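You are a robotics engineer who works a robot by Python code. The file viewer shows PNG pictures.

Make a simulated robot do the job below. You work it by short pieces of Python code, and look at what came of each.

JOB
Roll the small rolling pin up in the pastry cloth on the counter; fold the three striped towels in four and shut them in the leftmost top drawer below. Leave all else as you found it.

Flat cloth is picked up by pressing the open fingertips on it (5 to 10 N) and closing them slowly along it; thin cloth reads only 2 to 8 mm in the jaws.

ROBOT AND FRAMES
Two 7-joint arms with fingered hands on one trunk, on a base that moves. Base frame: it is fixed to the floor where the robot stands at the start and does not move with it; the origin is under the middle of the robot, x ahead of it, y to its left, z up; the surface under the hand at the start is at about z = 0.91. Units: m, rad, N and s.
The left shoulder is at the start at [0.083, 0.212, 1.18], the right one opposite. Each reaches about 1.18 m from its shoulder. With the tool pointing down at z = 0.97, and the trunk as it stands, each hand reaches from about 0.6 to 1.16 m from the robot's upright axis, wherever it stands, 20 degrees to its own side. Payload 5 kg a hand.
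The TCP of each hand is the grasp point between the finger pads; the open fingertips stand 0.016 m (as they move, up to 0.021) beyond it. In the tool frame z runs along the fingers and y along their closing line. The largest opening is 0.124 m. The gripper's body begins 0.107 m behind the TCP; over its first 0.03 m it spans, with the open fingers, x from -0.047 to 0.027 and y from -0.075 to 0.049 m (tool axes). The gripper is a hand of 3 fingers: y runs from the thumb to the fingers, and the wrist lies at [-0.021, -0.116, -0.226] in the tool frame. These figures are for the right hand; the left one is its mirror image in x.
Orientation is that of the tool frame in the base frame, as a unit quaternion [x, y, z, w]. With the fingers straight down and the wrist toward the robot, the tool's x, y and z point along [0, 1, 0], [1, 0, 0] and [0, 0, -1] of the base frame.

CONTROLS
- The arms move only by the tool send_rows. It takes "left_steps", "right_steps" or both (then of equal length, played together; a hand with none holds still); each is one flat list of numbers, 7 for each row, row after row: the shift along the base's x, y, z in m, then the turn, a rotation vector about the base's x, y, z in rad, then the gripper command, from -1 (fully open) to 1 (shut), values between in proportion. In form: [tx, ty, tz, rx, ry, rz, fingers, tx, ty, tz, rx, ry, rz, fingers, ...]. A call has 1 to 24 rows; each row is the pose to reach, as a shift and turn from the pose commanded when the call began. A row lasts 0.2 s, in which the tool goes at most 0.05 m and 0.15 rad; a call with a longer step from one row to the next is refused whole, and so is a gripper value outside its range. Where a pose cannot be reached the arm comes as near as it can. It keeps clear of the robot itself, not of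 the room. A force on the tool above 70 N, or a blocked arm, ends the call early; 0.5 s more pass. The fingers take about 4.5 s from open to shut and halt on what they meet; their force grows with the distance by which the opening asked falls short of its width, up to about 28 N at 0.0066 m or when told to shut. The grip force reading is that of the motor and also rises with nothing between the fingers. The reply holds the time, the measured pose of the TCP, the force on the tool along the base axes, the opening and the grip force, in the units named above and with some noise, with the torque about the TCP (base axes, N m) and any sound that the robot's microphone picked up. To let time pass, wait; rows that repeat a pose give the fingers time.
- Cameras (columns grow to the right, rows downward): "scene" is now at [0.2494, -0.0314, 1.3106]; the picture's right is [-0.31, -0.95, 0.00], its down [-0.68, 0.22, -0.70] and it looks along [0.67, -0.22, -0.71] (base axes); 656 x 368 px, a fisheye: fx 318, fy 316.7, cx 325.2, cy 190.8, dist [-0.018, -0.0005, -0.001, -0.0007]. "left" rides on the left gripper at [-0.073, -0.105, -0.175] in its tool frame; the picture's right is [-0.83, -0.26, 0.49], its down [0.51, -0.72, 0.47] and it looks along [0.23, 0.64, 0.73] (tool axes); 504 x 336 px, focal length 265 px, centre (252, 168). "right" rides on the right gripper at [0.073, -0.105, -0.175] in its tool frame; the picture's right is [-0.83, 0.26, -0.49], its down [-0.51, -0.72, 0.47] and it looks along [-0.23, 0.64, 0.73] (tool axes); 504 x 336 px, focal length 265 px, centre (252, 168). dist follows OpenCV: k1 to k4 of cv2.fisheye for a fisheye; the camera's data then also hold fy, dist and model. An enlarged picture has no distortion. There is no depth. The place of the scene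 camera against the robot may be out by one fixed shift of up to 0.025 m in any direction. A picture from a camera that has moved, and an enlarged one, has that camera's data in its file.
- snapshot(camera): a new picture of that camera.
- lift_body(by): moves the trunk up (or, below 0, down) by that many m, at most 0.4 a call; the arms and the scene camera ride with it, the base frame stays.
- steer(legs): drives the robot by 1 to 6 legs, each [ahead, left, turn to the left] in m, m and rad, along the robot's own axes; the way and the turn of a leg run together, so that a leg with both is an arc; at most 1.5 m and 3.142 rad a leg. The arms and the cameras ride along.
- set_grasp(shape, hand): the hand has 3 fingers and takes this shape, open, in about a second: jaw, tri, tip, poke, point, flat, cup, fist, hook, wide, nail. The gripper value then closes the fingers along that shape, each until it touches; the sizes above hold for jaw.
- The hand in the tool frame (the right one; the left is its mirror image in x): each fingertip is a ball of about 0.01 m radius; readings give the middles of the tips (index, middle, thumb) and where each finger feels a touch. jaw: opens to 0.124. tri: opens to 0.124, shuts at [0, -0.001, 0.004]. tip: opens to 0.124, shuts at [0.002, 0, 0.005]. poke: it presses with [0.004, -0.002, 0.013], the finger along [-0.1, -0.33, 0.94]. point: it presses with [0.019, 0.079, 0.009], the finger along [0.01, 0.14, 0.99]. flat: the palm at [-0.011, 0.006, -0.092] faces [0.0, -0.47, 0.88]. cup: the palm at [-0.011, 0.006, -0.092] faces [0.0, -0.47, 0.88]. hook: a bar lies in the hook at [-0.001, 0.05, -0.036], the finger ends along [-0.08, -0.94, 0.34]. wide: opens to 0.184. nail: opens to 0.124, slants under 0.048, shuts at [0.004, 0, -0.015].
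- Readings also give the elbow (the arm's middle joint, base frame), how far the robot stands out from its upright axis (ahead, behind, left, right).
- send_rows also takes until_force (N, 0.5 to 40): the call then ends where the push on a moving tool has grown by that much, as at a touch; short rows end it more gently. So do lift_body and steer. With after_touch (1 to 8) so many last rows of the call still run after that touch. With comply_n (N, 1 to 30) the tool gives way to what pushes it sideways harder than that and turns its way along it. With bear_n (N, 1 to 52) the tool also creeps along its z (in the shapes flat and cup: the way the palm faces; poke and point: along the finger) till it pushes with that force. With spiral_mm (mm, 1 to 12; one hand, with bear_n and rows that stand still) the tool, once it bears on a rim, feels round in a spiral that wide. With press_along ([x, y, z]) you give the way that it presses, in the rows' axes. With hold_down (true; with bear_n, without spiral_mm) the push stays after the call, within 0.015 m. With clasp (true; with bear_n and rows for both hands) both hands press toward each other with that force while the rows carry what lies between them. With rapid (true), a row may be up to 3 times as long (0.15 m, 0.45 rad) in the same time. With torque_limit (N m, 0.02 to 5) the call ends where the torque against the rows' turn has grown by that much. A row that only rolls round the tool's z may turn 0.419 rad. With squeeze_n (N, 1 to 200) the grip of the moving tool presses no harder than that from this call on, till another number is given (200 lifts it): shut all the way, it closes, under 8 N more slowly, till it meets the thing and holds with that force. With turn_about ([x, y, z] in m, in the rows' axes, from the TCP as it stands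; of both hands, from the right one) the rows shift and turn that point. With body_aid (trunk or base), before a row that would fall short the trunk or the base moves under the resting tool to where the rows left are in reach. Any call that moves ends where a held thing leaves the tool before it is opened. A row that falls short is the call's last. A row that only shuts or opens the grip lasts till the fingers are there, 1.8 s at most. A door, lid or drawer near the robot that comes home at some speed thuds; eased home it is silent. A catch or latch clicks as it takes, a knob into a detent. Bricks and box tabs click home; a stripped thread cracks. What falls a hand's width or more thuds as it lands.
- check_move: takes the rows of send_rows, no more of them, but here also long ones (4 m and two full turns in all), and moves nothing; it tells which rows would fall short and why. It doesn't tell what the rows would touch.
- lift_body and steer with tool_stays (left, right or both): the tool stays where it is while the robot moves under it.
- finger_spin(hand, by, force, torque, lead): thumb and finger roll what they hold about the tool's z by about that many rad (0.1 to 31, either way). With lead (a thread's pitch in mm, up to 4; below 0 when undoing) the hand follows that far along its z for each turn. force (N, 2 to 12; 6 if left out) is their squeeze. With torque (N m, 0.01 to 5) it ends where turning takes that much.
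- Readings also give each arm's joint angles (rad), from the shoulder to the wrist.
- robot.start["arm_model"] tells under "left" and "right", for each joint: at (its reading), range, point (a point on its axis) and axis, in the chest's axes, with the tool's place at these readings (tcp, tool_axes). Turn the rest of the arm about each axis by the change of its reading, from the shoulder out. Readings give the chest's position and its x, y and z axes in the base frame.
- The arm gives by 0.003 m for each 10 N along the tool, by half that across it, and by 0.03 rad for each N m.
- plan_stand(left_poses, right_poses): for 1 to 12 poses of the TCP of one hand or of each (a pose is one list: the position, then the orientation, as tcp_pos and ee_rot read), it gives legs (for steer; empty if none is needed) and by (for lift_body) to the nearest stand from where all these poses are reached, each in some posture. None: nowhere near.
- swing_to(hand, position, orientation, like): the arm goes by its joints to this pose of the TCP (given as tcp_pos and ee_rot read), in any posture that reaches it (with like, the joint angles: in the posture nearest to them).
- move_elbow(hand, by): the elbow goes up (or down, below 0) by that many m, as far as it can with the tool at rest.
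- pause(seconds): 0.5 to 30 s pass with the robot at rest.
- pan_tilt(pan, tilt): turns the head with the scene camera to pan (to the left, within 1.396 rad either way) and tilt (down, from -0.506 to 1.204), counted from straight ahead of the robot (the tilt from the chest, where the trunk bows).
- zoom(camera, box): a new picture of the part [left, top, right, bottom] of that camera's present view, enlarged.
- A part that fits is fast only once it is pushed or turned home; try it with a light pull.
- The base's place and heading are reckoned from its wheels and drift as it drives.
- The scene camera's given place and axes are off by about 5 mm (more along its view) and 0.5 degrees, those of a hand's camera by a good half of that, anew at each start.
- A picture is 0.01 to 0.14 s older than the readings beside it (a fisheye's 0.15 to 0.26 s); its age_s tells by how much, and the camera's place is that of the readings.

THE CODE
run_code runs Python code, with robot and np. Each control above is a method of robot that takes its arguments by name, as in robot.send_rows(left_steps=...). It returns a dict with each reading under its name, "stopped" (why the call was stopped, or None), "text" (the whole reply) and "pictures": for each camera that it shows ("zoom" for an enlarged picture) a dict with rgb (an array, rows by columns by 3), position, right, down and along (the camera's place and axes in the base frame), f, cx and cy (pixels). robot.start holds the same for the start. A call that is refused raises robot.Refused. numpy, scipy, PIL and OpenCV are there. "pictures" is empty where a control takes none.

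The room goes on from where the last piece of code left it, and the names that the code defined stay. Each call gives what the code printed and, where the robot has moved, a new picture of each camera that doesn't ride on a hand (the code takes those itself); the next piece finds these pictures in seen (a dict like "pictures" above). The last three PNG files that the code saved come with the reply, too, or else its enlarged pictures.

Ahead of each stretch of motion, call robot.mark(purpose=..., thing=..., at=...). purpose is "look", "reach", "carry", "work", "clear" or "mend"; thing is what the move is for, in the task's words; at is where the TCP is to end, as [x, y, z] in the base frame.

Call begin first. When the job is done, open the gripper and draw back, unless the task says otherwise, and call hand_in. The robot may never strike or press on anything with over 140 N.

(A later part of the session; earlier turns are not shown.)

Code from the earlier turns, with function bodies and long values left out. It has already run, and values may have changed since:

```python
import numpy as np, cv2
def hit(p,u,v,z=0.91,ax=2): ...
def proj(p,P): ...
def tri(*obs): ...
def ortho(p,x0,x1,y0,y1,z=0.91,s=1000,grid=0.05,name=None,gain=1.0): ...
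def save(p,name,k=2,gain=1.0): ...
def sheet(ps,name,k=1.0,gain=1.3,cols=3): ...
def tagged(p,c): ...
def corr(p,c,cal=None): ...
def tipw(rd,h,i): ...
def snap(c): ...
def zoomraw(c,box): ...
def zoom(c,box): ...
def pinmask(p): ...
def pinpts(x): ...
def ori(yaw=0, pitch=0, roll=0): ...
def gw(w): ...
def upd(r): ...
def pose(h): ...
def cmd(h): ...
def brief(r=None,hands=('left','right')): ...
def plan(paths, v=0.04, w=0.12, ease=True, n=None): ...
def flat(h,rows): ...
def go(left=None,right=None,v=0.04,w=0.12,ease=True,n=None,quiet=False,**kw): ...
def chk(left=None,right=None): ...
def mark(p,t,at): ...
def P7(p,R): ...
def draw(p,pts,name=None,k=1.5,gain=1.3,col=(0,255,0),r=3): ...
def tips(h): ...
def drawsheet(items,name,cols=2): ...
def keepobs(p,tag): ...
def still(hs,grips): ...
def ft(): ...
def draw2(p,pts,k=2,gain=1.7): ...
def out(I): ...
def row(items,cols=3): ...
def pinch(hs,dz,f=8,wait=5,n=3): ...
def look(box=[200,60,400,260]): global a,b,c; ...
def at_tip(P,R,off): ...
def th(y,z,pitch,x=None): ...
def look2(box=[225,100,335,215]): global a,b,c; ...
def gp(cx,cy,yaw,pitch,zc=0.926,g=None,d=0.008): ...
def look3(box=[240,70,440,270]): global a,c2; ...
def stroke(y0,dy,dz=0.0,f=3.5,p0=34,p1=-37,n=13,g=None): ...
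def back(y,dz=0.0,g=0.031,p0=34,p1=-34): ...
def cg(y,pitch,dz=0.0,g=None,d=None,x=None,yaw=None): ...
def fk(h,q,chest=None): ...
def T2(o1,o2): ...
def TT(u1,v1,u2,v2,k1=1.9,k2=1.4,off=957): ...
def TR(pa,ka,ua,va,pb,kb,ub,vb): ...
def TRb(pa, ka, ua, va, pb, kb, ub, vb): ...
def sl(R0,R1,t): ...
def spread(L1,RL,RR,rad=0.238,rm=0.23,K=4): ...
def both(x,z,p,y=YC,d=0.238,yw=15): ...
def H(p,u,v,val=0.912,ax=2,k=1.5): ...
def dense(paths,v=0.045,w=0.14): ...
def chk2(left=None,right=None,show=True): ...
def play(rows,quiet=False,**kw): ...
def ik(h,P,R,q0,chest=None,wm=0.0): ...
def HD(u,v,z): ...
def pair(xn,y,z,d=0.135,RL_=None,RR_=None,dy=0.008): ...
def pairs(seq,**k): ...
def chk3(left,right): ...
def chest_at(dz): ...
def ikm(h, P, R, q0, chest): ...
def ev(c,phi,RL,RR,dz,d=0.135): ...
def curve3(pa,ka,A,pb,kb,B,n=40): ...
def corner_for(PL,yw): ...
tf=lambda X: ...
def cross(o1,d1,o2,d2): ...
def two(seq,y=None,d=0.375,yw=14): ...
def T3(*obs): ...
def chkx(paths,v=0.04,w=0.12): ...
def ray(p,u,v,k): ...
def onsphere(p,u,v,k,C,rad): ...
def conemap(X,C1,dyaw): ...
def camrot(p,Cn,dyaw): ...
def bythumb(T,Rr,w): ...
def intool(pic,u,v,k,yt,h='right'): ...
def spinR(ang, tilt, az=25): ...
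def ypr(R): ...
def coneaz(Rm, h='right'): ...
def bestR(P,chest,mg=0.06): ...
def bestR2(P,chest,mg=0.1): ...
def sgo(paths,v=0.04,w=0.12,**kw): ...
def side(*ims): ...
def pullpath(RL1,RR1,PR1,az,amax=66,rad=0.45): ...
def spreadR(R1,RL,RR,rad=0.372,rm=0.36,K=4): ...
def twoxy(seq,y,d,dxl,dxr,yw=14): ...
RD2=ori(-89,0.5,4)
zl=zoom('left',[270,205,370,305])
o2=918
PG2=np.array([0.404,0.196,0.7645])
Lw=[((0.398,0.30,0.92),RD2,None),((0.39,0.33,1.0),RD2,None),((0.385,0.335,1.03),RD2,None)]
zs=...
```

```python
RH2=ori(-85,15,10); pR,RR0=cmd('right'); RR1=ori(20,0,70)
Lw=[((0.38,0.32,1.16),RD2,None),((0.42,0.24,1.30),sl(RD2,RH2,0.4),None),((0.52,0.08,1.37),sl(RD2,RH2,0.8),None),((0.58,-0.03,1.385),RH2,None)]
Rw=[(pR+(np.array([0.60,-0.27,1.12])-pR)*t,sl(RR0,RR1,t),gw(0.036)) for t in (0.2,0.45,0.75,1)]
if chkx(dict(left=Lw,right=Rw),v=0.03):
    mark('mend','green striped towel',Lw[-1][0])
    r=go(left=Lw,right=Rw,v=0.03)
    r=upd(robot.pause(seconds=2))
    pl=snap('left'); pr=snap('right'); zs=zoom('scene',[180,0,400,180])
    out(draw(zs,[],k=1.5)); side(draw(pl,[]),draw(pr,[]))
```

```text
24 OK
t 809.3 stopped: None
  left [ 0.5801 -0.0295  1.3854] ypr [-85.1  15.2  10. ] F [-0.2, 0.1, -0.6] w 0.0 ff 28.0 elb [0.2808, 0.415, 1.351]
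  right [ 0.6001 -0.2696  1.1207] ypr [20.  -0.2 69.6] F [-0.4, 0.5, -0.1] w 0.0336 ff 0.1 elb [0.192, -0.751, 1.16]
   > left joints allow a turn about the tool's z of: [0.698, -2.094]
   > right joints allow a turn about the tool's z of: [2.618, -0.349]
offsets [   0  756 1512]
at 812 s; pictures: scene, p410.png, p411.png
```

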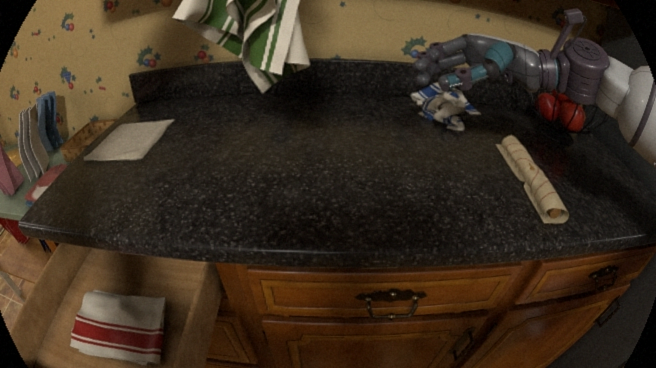

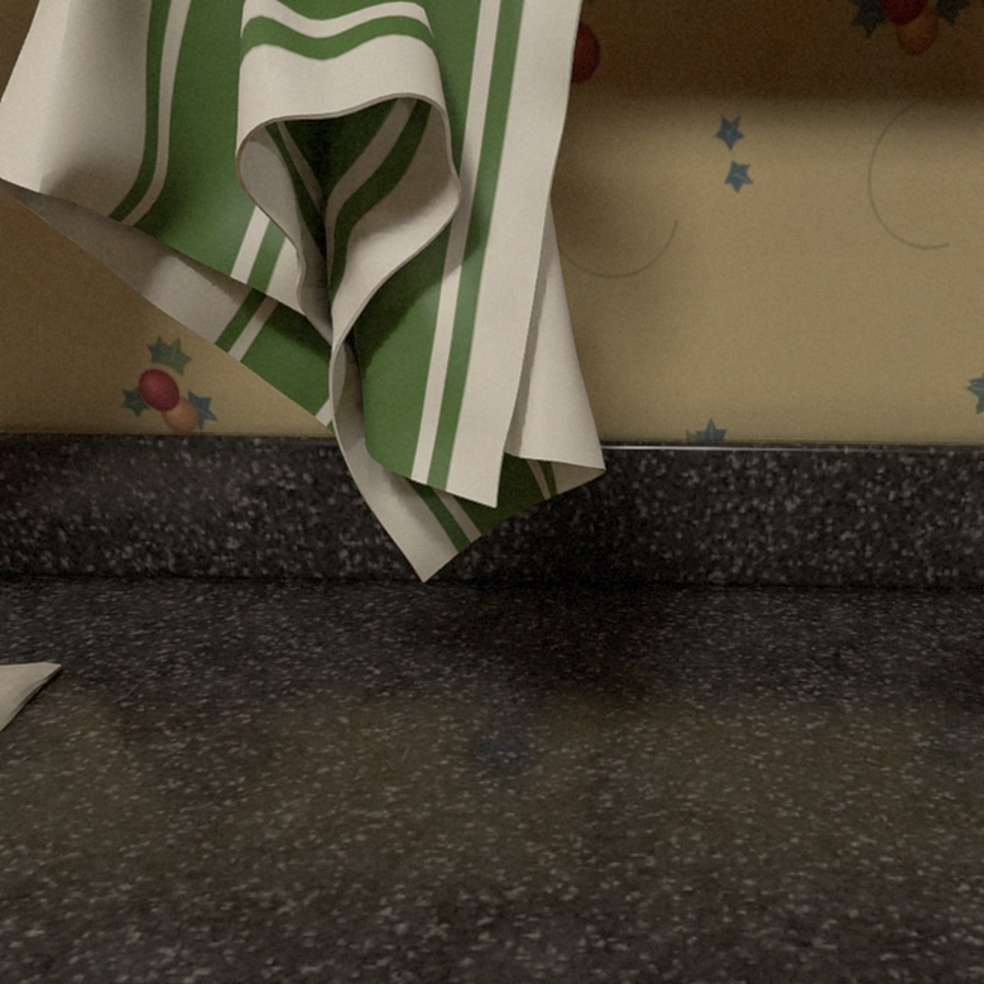

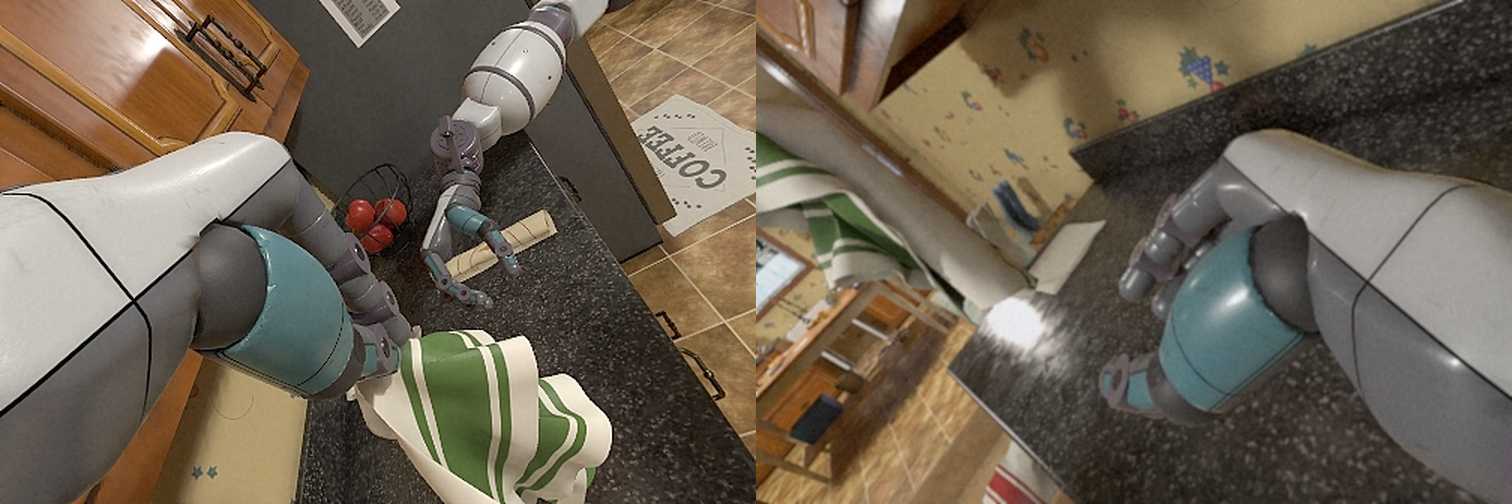

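```python
zs=zoom('scene',[240,0,340,100]); zr=zoom('right',[0,100,180,240])
side(draw(zs,[],k=1.3),draw(zr,[],k=2.1,gain=1.6))
```

```text
offsets [   0  852 1910]
at 815 s; pictures: p412.png
```

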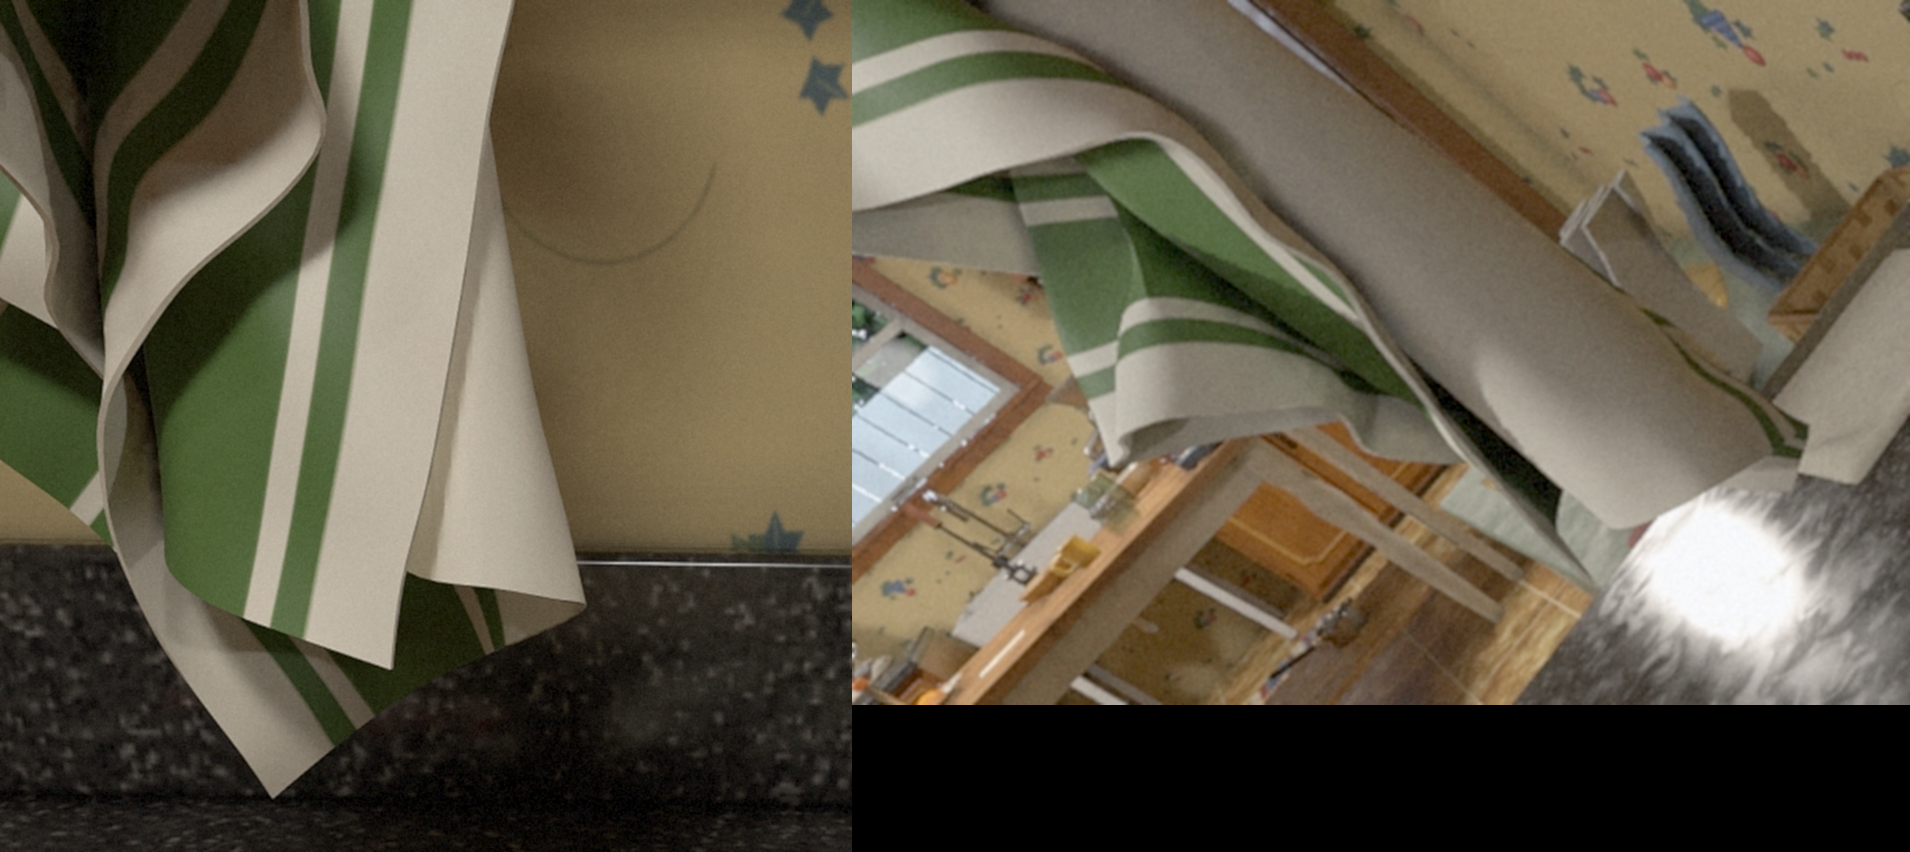

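```python
o3=852
K4,res=TR(zs,1.3,391,668,zr,2.1,1594-o3,589); print(K4,res,np.linalg.norm(K4-pose('left')[0]))
c=curve3(zr,2.1,[(1594-o3,589),(1510-o3,500),(1430-o3,415),(1350-o3,300),(1260-o3,220),(1170-o3,138)],zs,1.3,[(391,668),(405,570),(435,450),(460,300),(490,125),(512,0)])
c=curve3(zs,1.3,[(303,638),(245,617),(175,580)],zr,2.1,[(1594-o3,589),(1575-o3,555),(1558-o3,530),(1560-o3,490)])
print('lowest',TR(zs,1.3,273,797,zr,2.1,1792-o3,492))
```

```text
[ 0.567  -0.0548  1.1248] [0.0046 0.0046] 0.2618453551239739
(742, 589) [ 0.567  -0.0548  1.1248] [0.0046 0.0046]
(658, 500) [ 0.5721 -0.06    1.1546] [0.0001 0.0001]
(578, 415) [ 0.5771 -0.0685  1.1856] [0.0002 0.0002]
(498, 300) [ 0.587  -0.0758  1.2169] [0.0003 0.0003]
(408, 220) [ 0.5889 -0.0785  1.2352] [0.0072 0.0072]
(318, 138) [ 0.5906 -0.0795  1.2468] [0.0189 0.0189]
(303, 638) [ 0.5742 -0.0368  1.1324] [0. 0.]
(245, 617) [ 0.5813 -0.0252  1.1341] [0. 0.]
(175, 580) [ 0.5862 -0.0126  1.1362] [0.0031 0.0031]
lowest (array([ 0.6282, -0.0183,  1.0788]), array([0.0043, 0.0043]))
at 815 s; pictures: none, as the robot has not moved
```

```python
RR=ori(-10,-3,86); PR=np.array([0.562,-0.115,1.142]); PK=np.array([0.574,-0.044,1.146])
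if chkx(dict(right=[(PR,RR,gw(0.028)),(PK,RR,None)]),v=0.025,w=0.08):
    mark('reach','green striped towel',PR)
    r=go(right=[(PR,RR,gw(0.028))],v=0.025,w=0.08)
    r=upd(robot.pause(seconds=1.5))
    zs=zoom('scene',[240,0,350,110]); zr=zoom('right',[110,130,290,290])
    side(draw(zs,tips('right'),k=1.3),draw(zr,tips('right'),k=2.1,gain=1.6))
```

```text
12 OK
t 820.4 stopped: None
  right [ 0.5623 -0.1154  1.1419] ypr [-9.9 -3.  85.9] F [-0.4, 0.7, -0.2] w 0.0276 ff 0.1 elb [0.223, -0.6622, 1.353]
   > right joints allow a turn about the tool's z of: [2.443, -6.283]
offsets [   0  852 1910]
at 822 s; pictures: scene, p413.png
```

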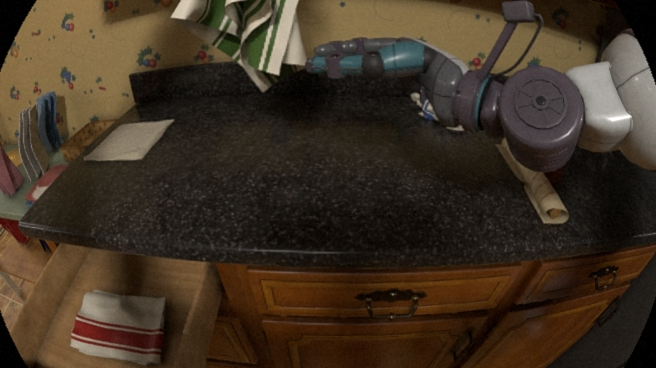

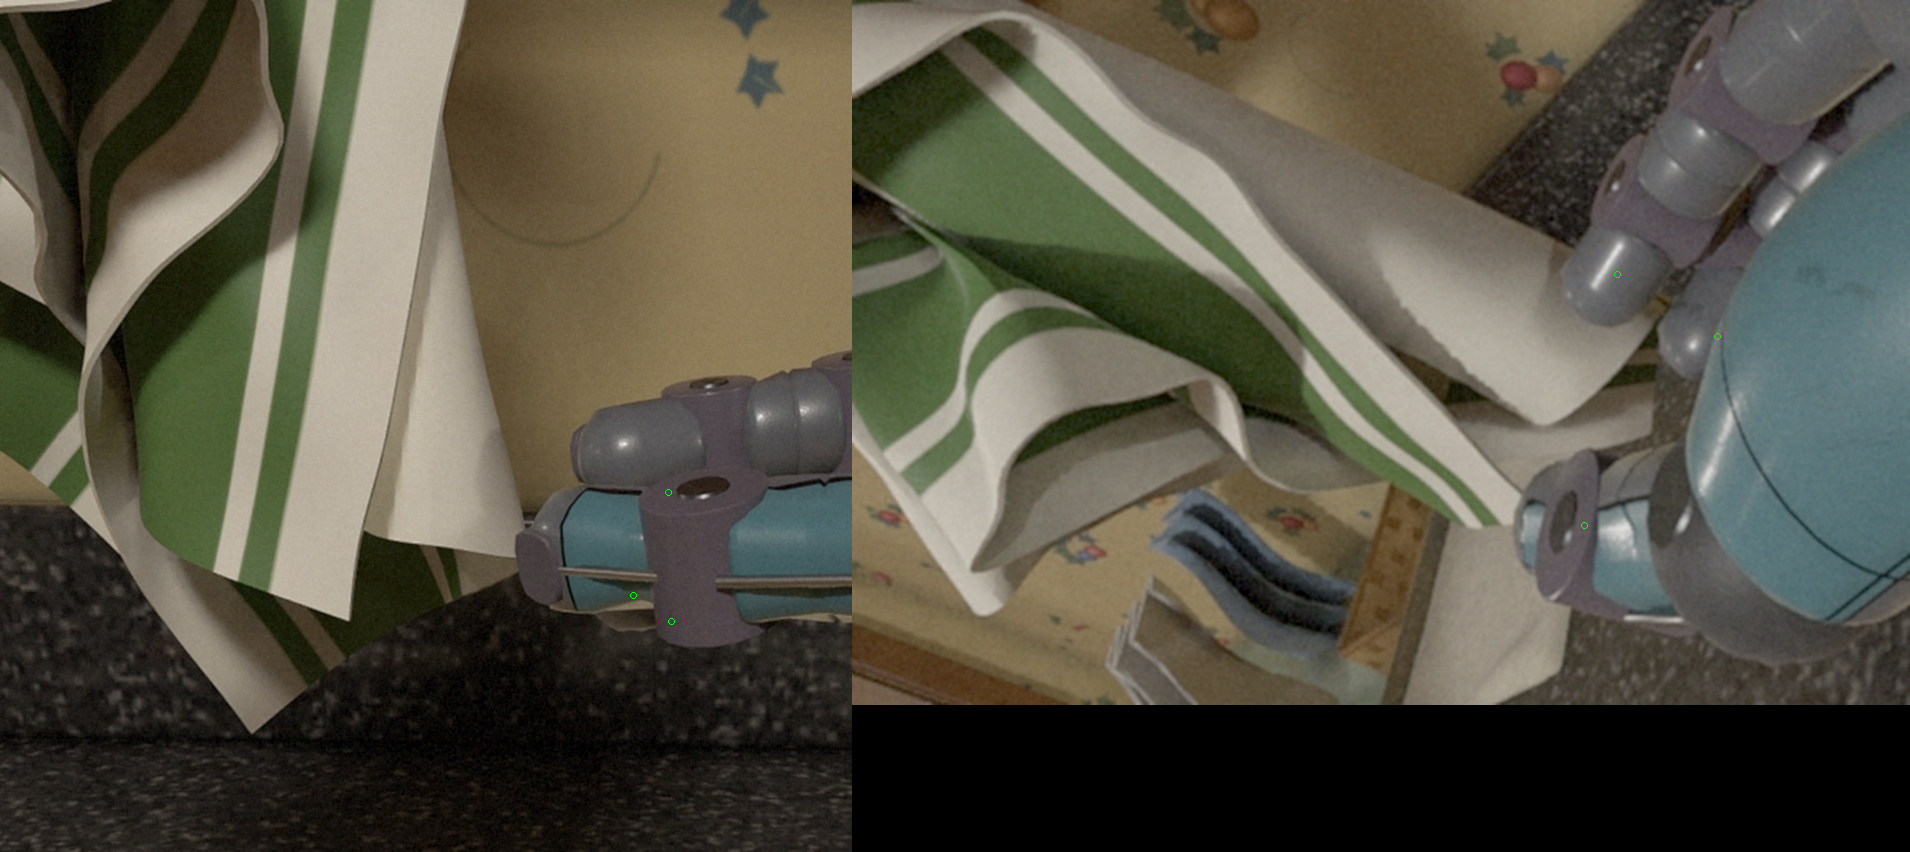

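```python
def shifted(p,d):
    q=dict(p); q['position']=np.array(p['position'])+np.array(d); return q
zsr=shifted(zs,(0,-0.0105,-0.008))
print('thin',TR(zsr,1.3,270,592,zr,2.1,1500-o3,524),'wide0',TR(zsr,1.3,215,571,zr,2.1,1462-o3,526))
c=curve3(zr,2.1,[(1518-o3,490),(1470-o3,430),(1400-o3,355),(1290-o3,245)],zsr,1.3,[(349,620),(362,530),(392,420),(415,280),(443,115),(466,0)])
print('K4',H(zsr,349,620,0.567,0,1.3))
print('bulge near bottom',curve3(zr,2.1,[(1547-o3,424),(1600-o3,385)],zsr,1.3,[(365,530),(400,542),(460,552),(520,557)]))
```

```text
thin (array([ 0.5693, -0.046 ,  1.1278]), array([0.0017, 0.0017])) wide0 (array([ 0.5713, -0.0353,  1.1316]), array([0.0021, 0.0021]))
(666, 490) [ 0.5662 -0.0655  1.1367] [0.0002 0.0002]
(618, 430) [ 0.5705 -0.0708  1.1527] [0.0001 0.0001]
(548, 355) [ 0.5751 -0.0762  1.1736] [0.0003 0.0003]
(438, 245) [ 0.5802 -0.0841  1.2046] [0.0004 0.0004]
K4 [ 0.567  -0.0619  1.1216]
(695, 424) [ 0.5843 -0.0664  1.1333] [0. 0.]
(748, 385) [ 0.5907 -0.0791  1.1287] [0. 0.]
bulge near bottom [(array([ 0.5843, -0.0664,  1.1333]), array([0., 0.])), (array([ 0.5907, -0.0791,  1.1287]), array([0., 0.]))]
at 822 s; pictures: none, as the robot has not moved
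```

```python
Rw=[((0.553,-0.092,1.144),RR,None),((0.558,-0.053,1.145),RR,None)]
if chkx(dict(right=Rw),v=0.009):
    mark('reach','green striped towel',Rw[-1][0])
    r=go(right=Rw,v=0.009)
    r=upd(robot.pause(seconds=0.7))
    zs=zoom('scene',[240,0,350,110]); zr=zoom('right',[150,130,330,290]); zsr=shifted(zs,(0,-0.0105,-0.008))
    side(draw(zsr,tips('right')+[pose('right')[0]],k=1.3),draw(zr,tips('right')+[pose('right')[0]],k=2.1,gain=1.6))
```

```text
9 OK
t 827.5 stopped: None
  right [ 0.5586 -0.0533  1.1449] ypr [-9.8 -3.  85.8] F [-0.3, 0.4, 0.2] w 0.0276 ff 0.0 elb [0.265, -0.599, 1.39]
   > right joints allow a turn about the tool's z of: [0.349, -5.236]
offsets [   0  852 1910]
at 828 s; pictures: scene, p414.png
```

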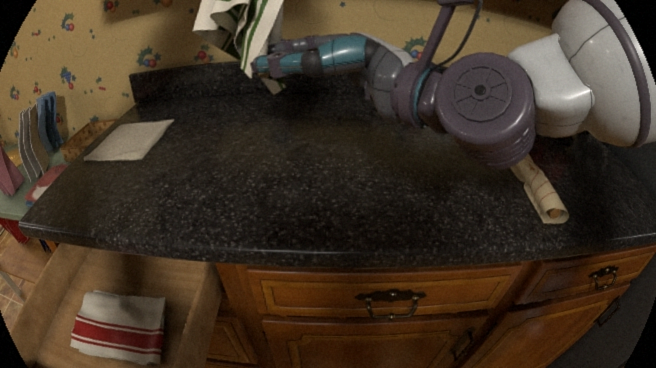

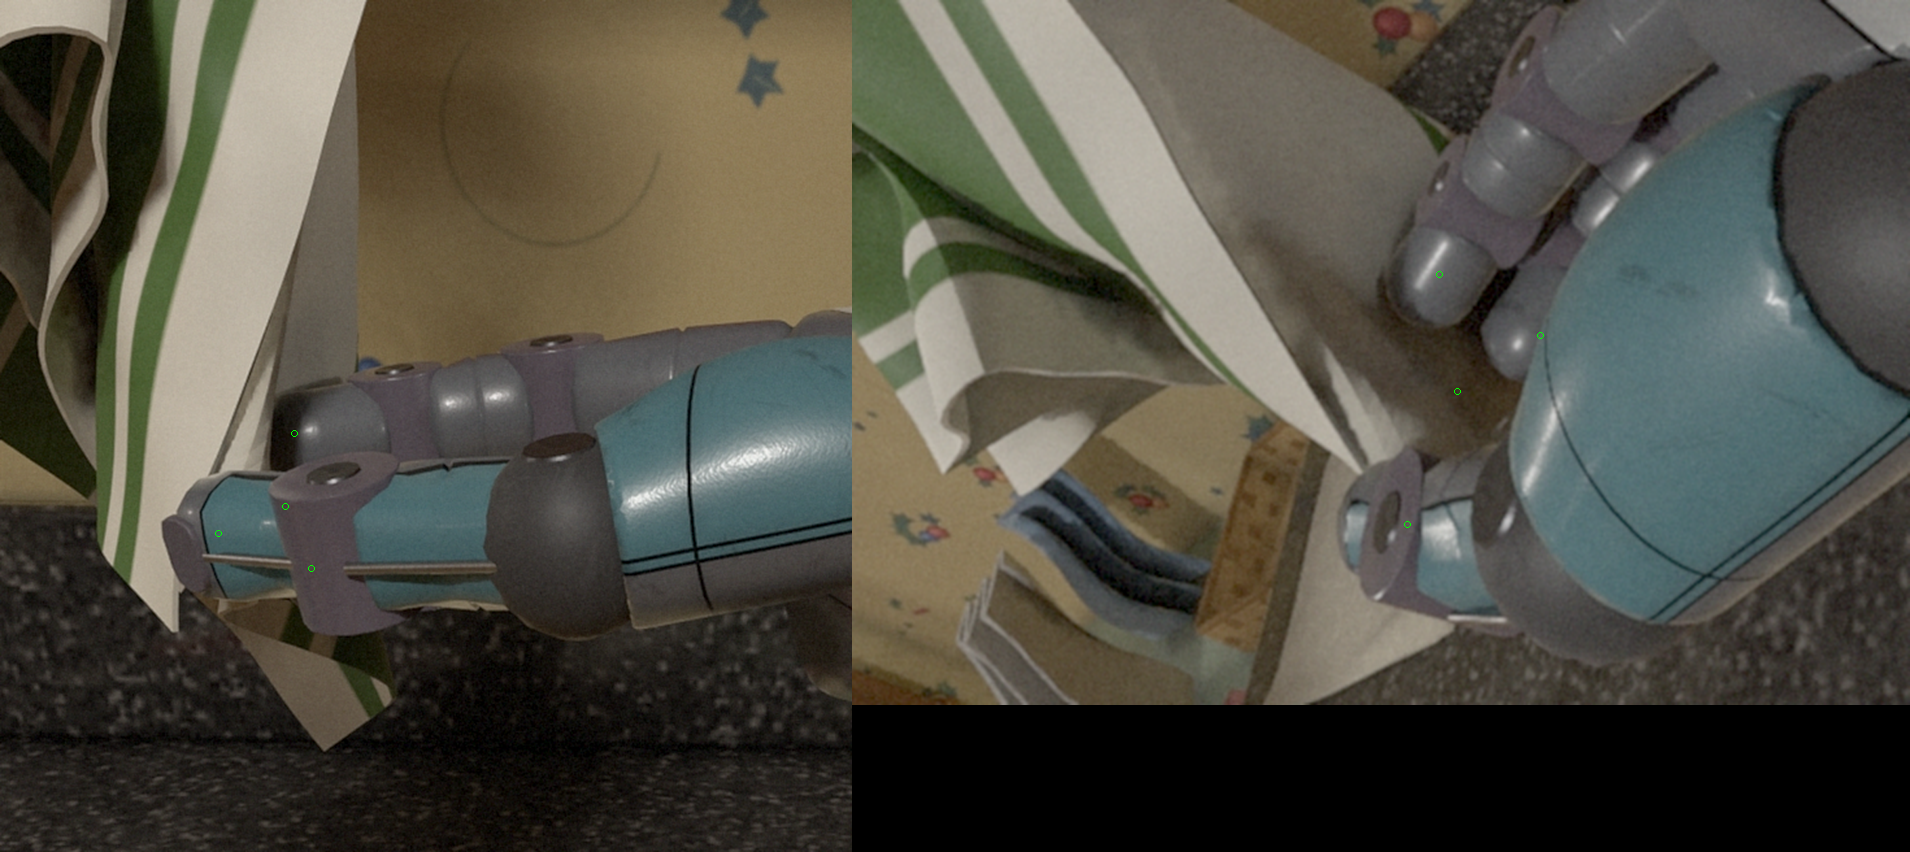

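```python
c=curve3(zr,2.1,[(1358-o3,470),(1320-o3,400),(1270-o3,320),(1200-o3,210)],zsr,1.3,[(176,632),(185,560),(215,470),(255,345),(295,250),(320,150),(365,0)])
print(tips('right'))
```

```text
(506, 470) [ 0.5385 -0.0463  1.1582] [0.0002 0.0002]
(468, 400) [ 0.5441 -0.0512  1.1701] [0. 0.]
(418, 320) [ 0.5466 -0.0601  1.1861] [0.0003 0.0003]
(348, 210) [ 0.5538 -0.0667  1.2043] [0.0001 0.0001]
[array([ 0.5838, -0.052 ,  1.1517]), array([ 0.5818, -0.0533,  1.1271]), array([ 0.5342, -0.0449,  1.1461])]
at 828 s; pictures: none, as the robot has not moved
```

```python
Rw=[((0.546,-0.072,1.144),RR,None),((0.540,-0.066,1.144),RR,None),((0.541,-0.054,1.144),RR,None)]
if chkx(dict(right=Rw),v=0.006):
    mark('mend','green striped towel',Rw[-1][0])
    r=go(right=Rw,v=0.006)
    r=upd(robot.pause(seconds=1.2))
    zs=zoom('scene',[230,0,340,110]); zr=zoom('right',[150,130,330,290]); zsr=shifted(zs,(0,-0.0085,-0.007))
    side(draw(zsr,tips('right')+[pose('right')[0]],k=1.3),draw(zr,tips('right')+[pose('right')[0]],k=2.1,gain=1.6))
```

```text
9 OK
t 830.6 stopped: None
  right [ 0.5412 -0.0541  1.1438] ypr [-9.8 -3.  85.8] F [-0.6, 0.5, 0.2] w 0.0276 ff 0.1 elb [0.259, -0.6009, 1.3941]
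   > right joints allow a turn about the tool's z of: [0.349, -6.283]
offsets [   0  852 1910]
at 832 s; pictures: scene, p415.png
```

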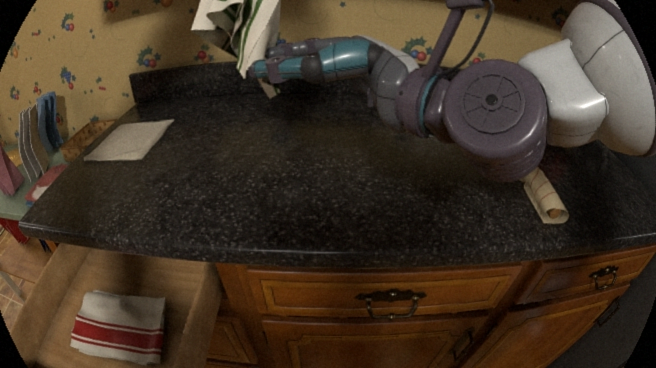

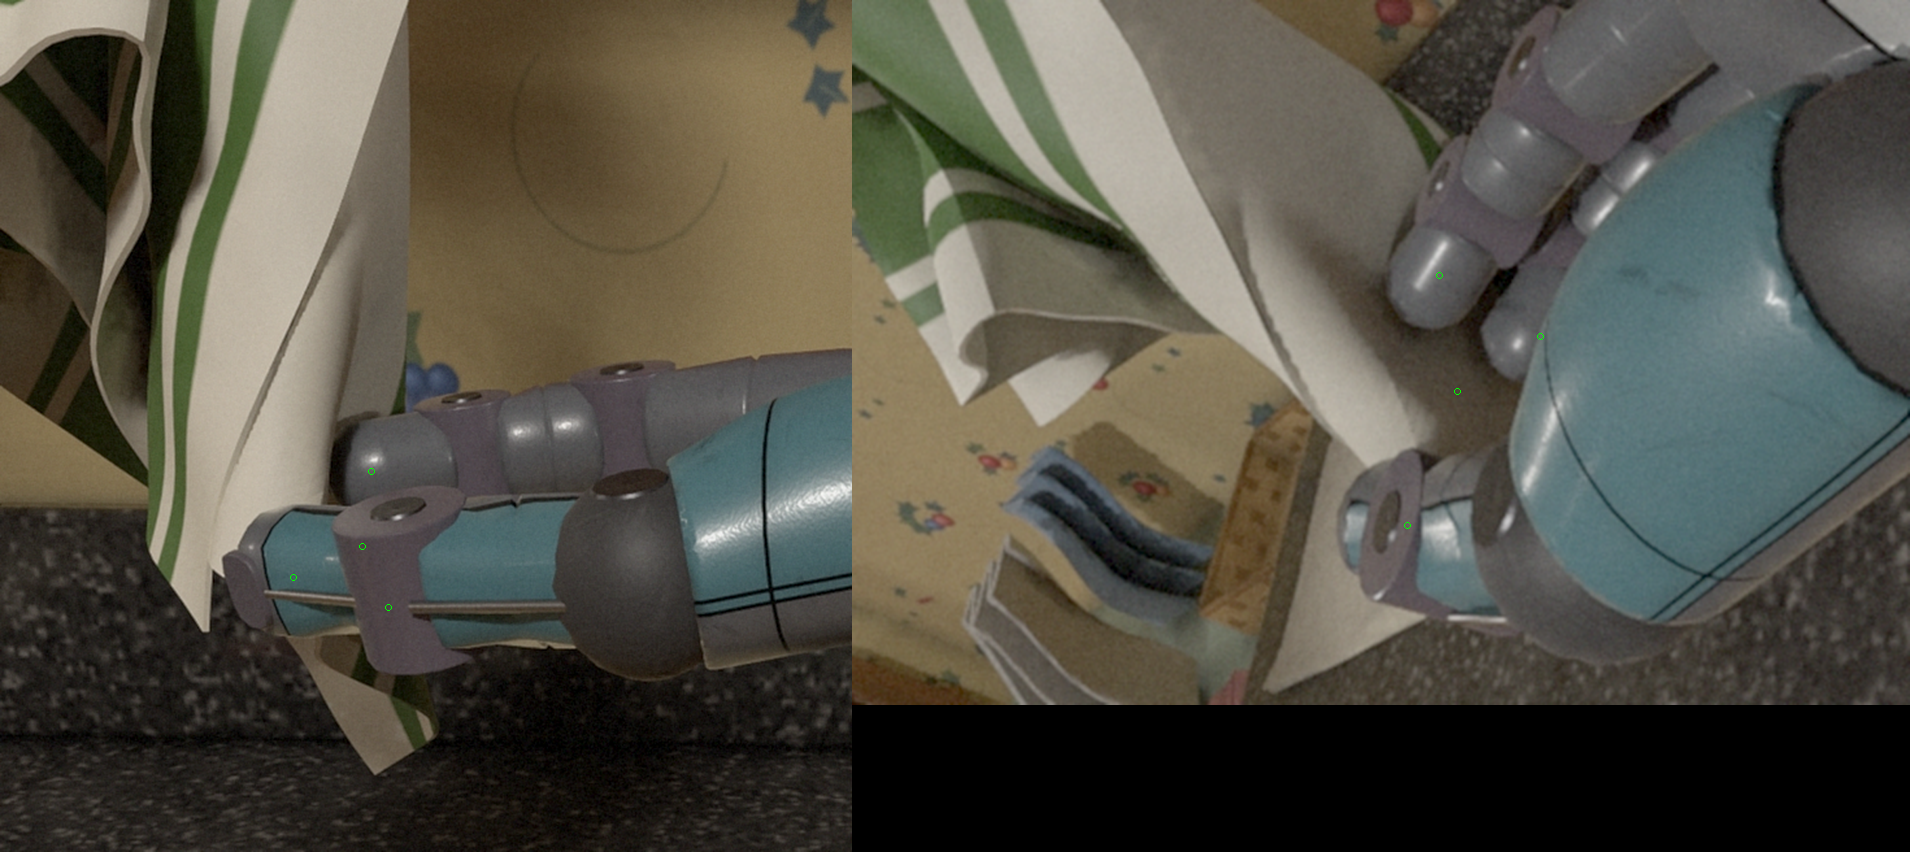

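```python
Rw=[((0.55,-0.10,1.143),RR,None),((0.59,-0.16,1.14),ori(-2,-3,86),None)]
Lw=[((0.58,-0.03,1.385),ori(-78,15,10),None),((0.585,-0.04,1.385),ori(-35,15,5),None)]
if chkx(dict(left=Lw,right=Rw),v=0.02,w=0.07):
    mark('mend','green striped towel',Rw[-1][0])
    r=go(left=Lw,right=Rw,v=0.02,w=0.07)
    r=upd(robot.pause(seconds=4))
    zs=zoom('scene',[215,0,365,130]); zr=zoom('right',[40,90,280,290]); zsr=shifted(zs,(0,-0.0085,-0.007))
    side(draw(zsr,tips('right'),k=1.3),draw(zr,tips('right'),k=2.1,gain=1.6))
```

```text
15 OK
t 835.3 stopped: None
  left [ 0.5853 -0.0397  1.3849] ypr [-34.8  15.1   5.3] F [0.2, 0.5, -0.8] w 0.0 ff 28.0 elb [0.19, 0.396, 1.4431]
  right [ 0.5907 -0.1609  1.1395] ypr [-2.1 -3.2 85.6] F [-0.4, 0.8, 0.1] w 0.0276 ff 0.1 elb [0.2059, -0.723, 1.2549]
   > left joints allow a turn about the tool's z of: [1.222, -0.873]
   > right joints allow a turn about the tool's z of: [2.443, -6.283]
offsets [   0  852 1910]
at 839 s; pictures: scene, p416.png
```

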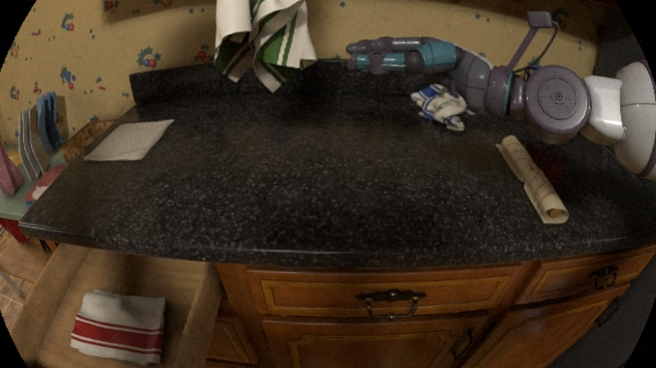

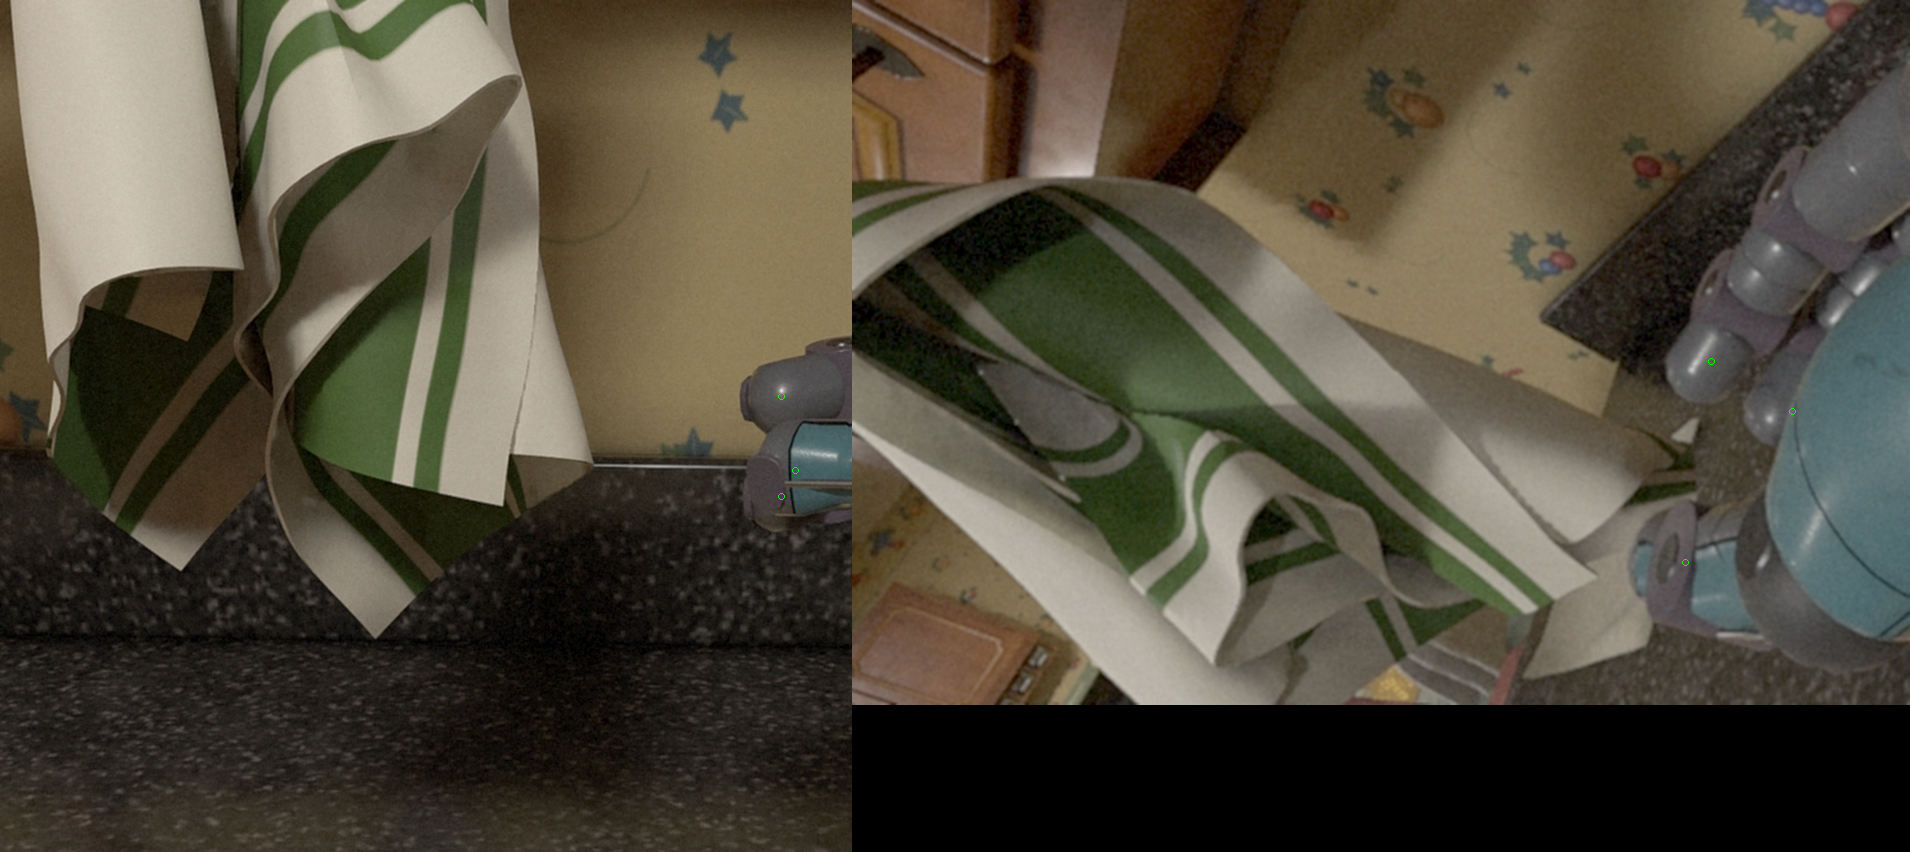

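```python
import inspect
s=snap('scene'); r_=snap('right'); l_=snap('left')
side(draw(zsr,[],k=1.3),draw(zr,[],k=2.1))
side(draw(s,[],k=1.3),draw(r_,[],k=1.1),draw(l_,[],k=1.1))
print(TR(zsr,1.3,502,506,zr,2.1,1596-852,576))
print(TR(zsr,1.3,440,492,zr,2.1,1551-852,600))
print(TR(zsr,1.3,515,455,zr,2.1,1573-852,542))
print(pose('left'),pose('right'))
```

```text
offsets [   0  852 1910]
offsets [   0  852 1406 1960]
(array([ 0.585 , -0.0838,  1.1277]), array([0.0011, 0.0011]))
(array([ 0.5791, -0.0689,  1.1327]), array([0.0012, 0.0012]))
(array([ 0.5896, -0.0872,  1.1388]), array([0.0011, 0.0011]))
(array([ 0.5855, -0.0398,  1.3848]), Rotation.from_matrix(array([[ 0.5491,  0.7927,  0.2649],
                            [ 0.8311, -0.5514, -0.0725],
                            [ 0.0886,  0.2599, -0.9616]]))) (array([ 0.5906, -0.1607,  1.1394]), Rotation.from_matrix(array([[ 0.0583,  0.9978,  0.0328],
                            [ 0.0739, -0.0371,  0.9966],
                            [ 0.9956, -0.0556, -0.0759]])))
at 839 s; pictures: p417.png, p418.png
```

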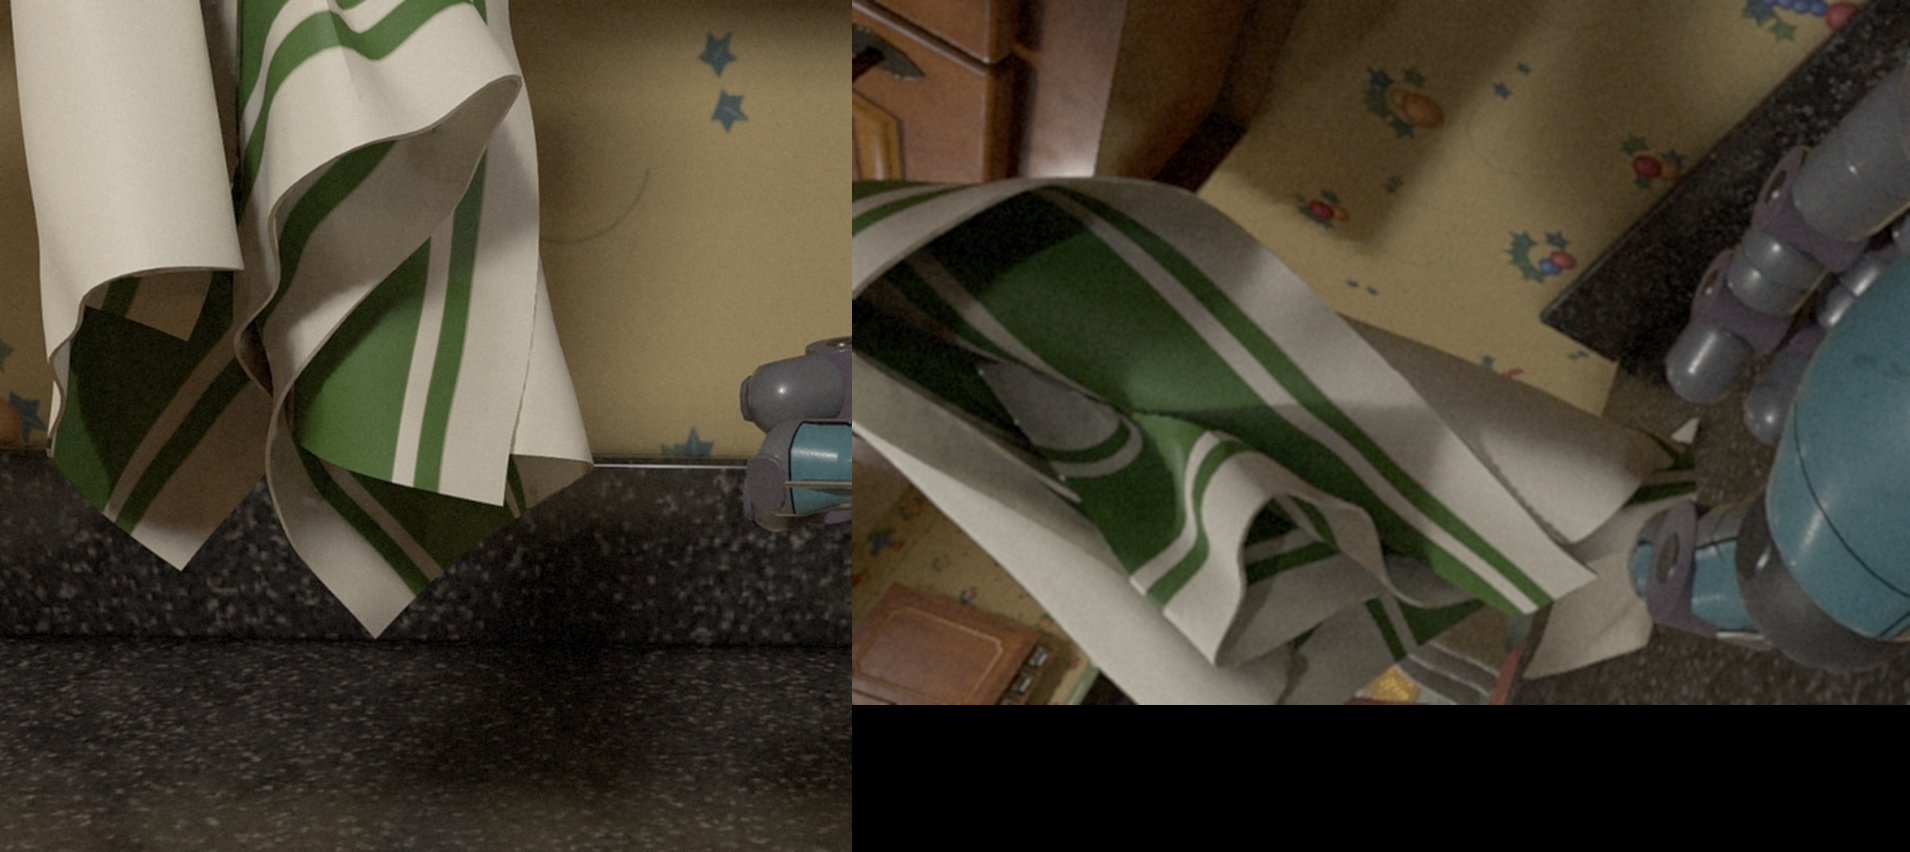

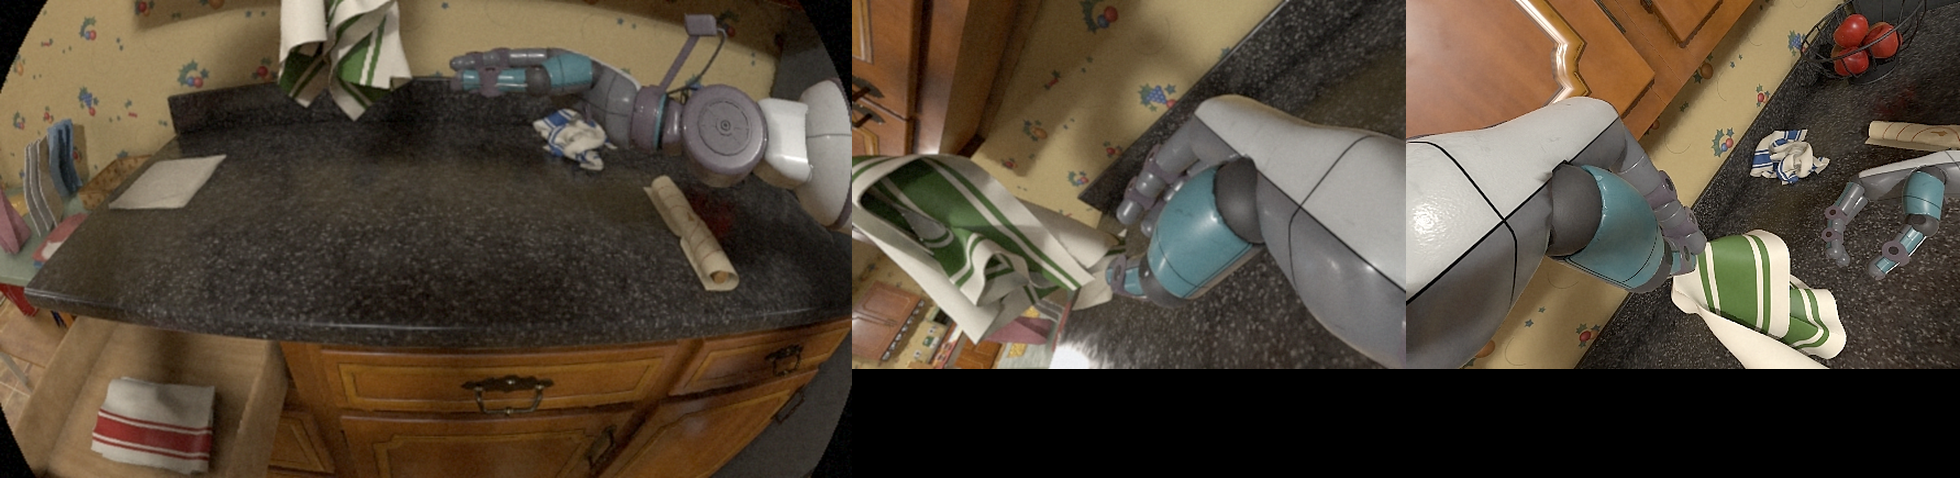

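```python
zs1=zoom('scene',[250,20,360,130]); zs1=shifted(zs1,(0,-0.0085,-0.007))
zr1=zoom('right',[130,160,290,320])
print(zs1['rgb'].shape,zr1['rgb'].shape)
side(draw(zs1,[],k=1.3,gain=1.6),draw(zr1,[],k=1.7,gain=1.6))
```

```text
(656, 656, 3) (336, 504, 3)
offsets [   0  852 1708]
at 839 s; pictures: p419.png
```

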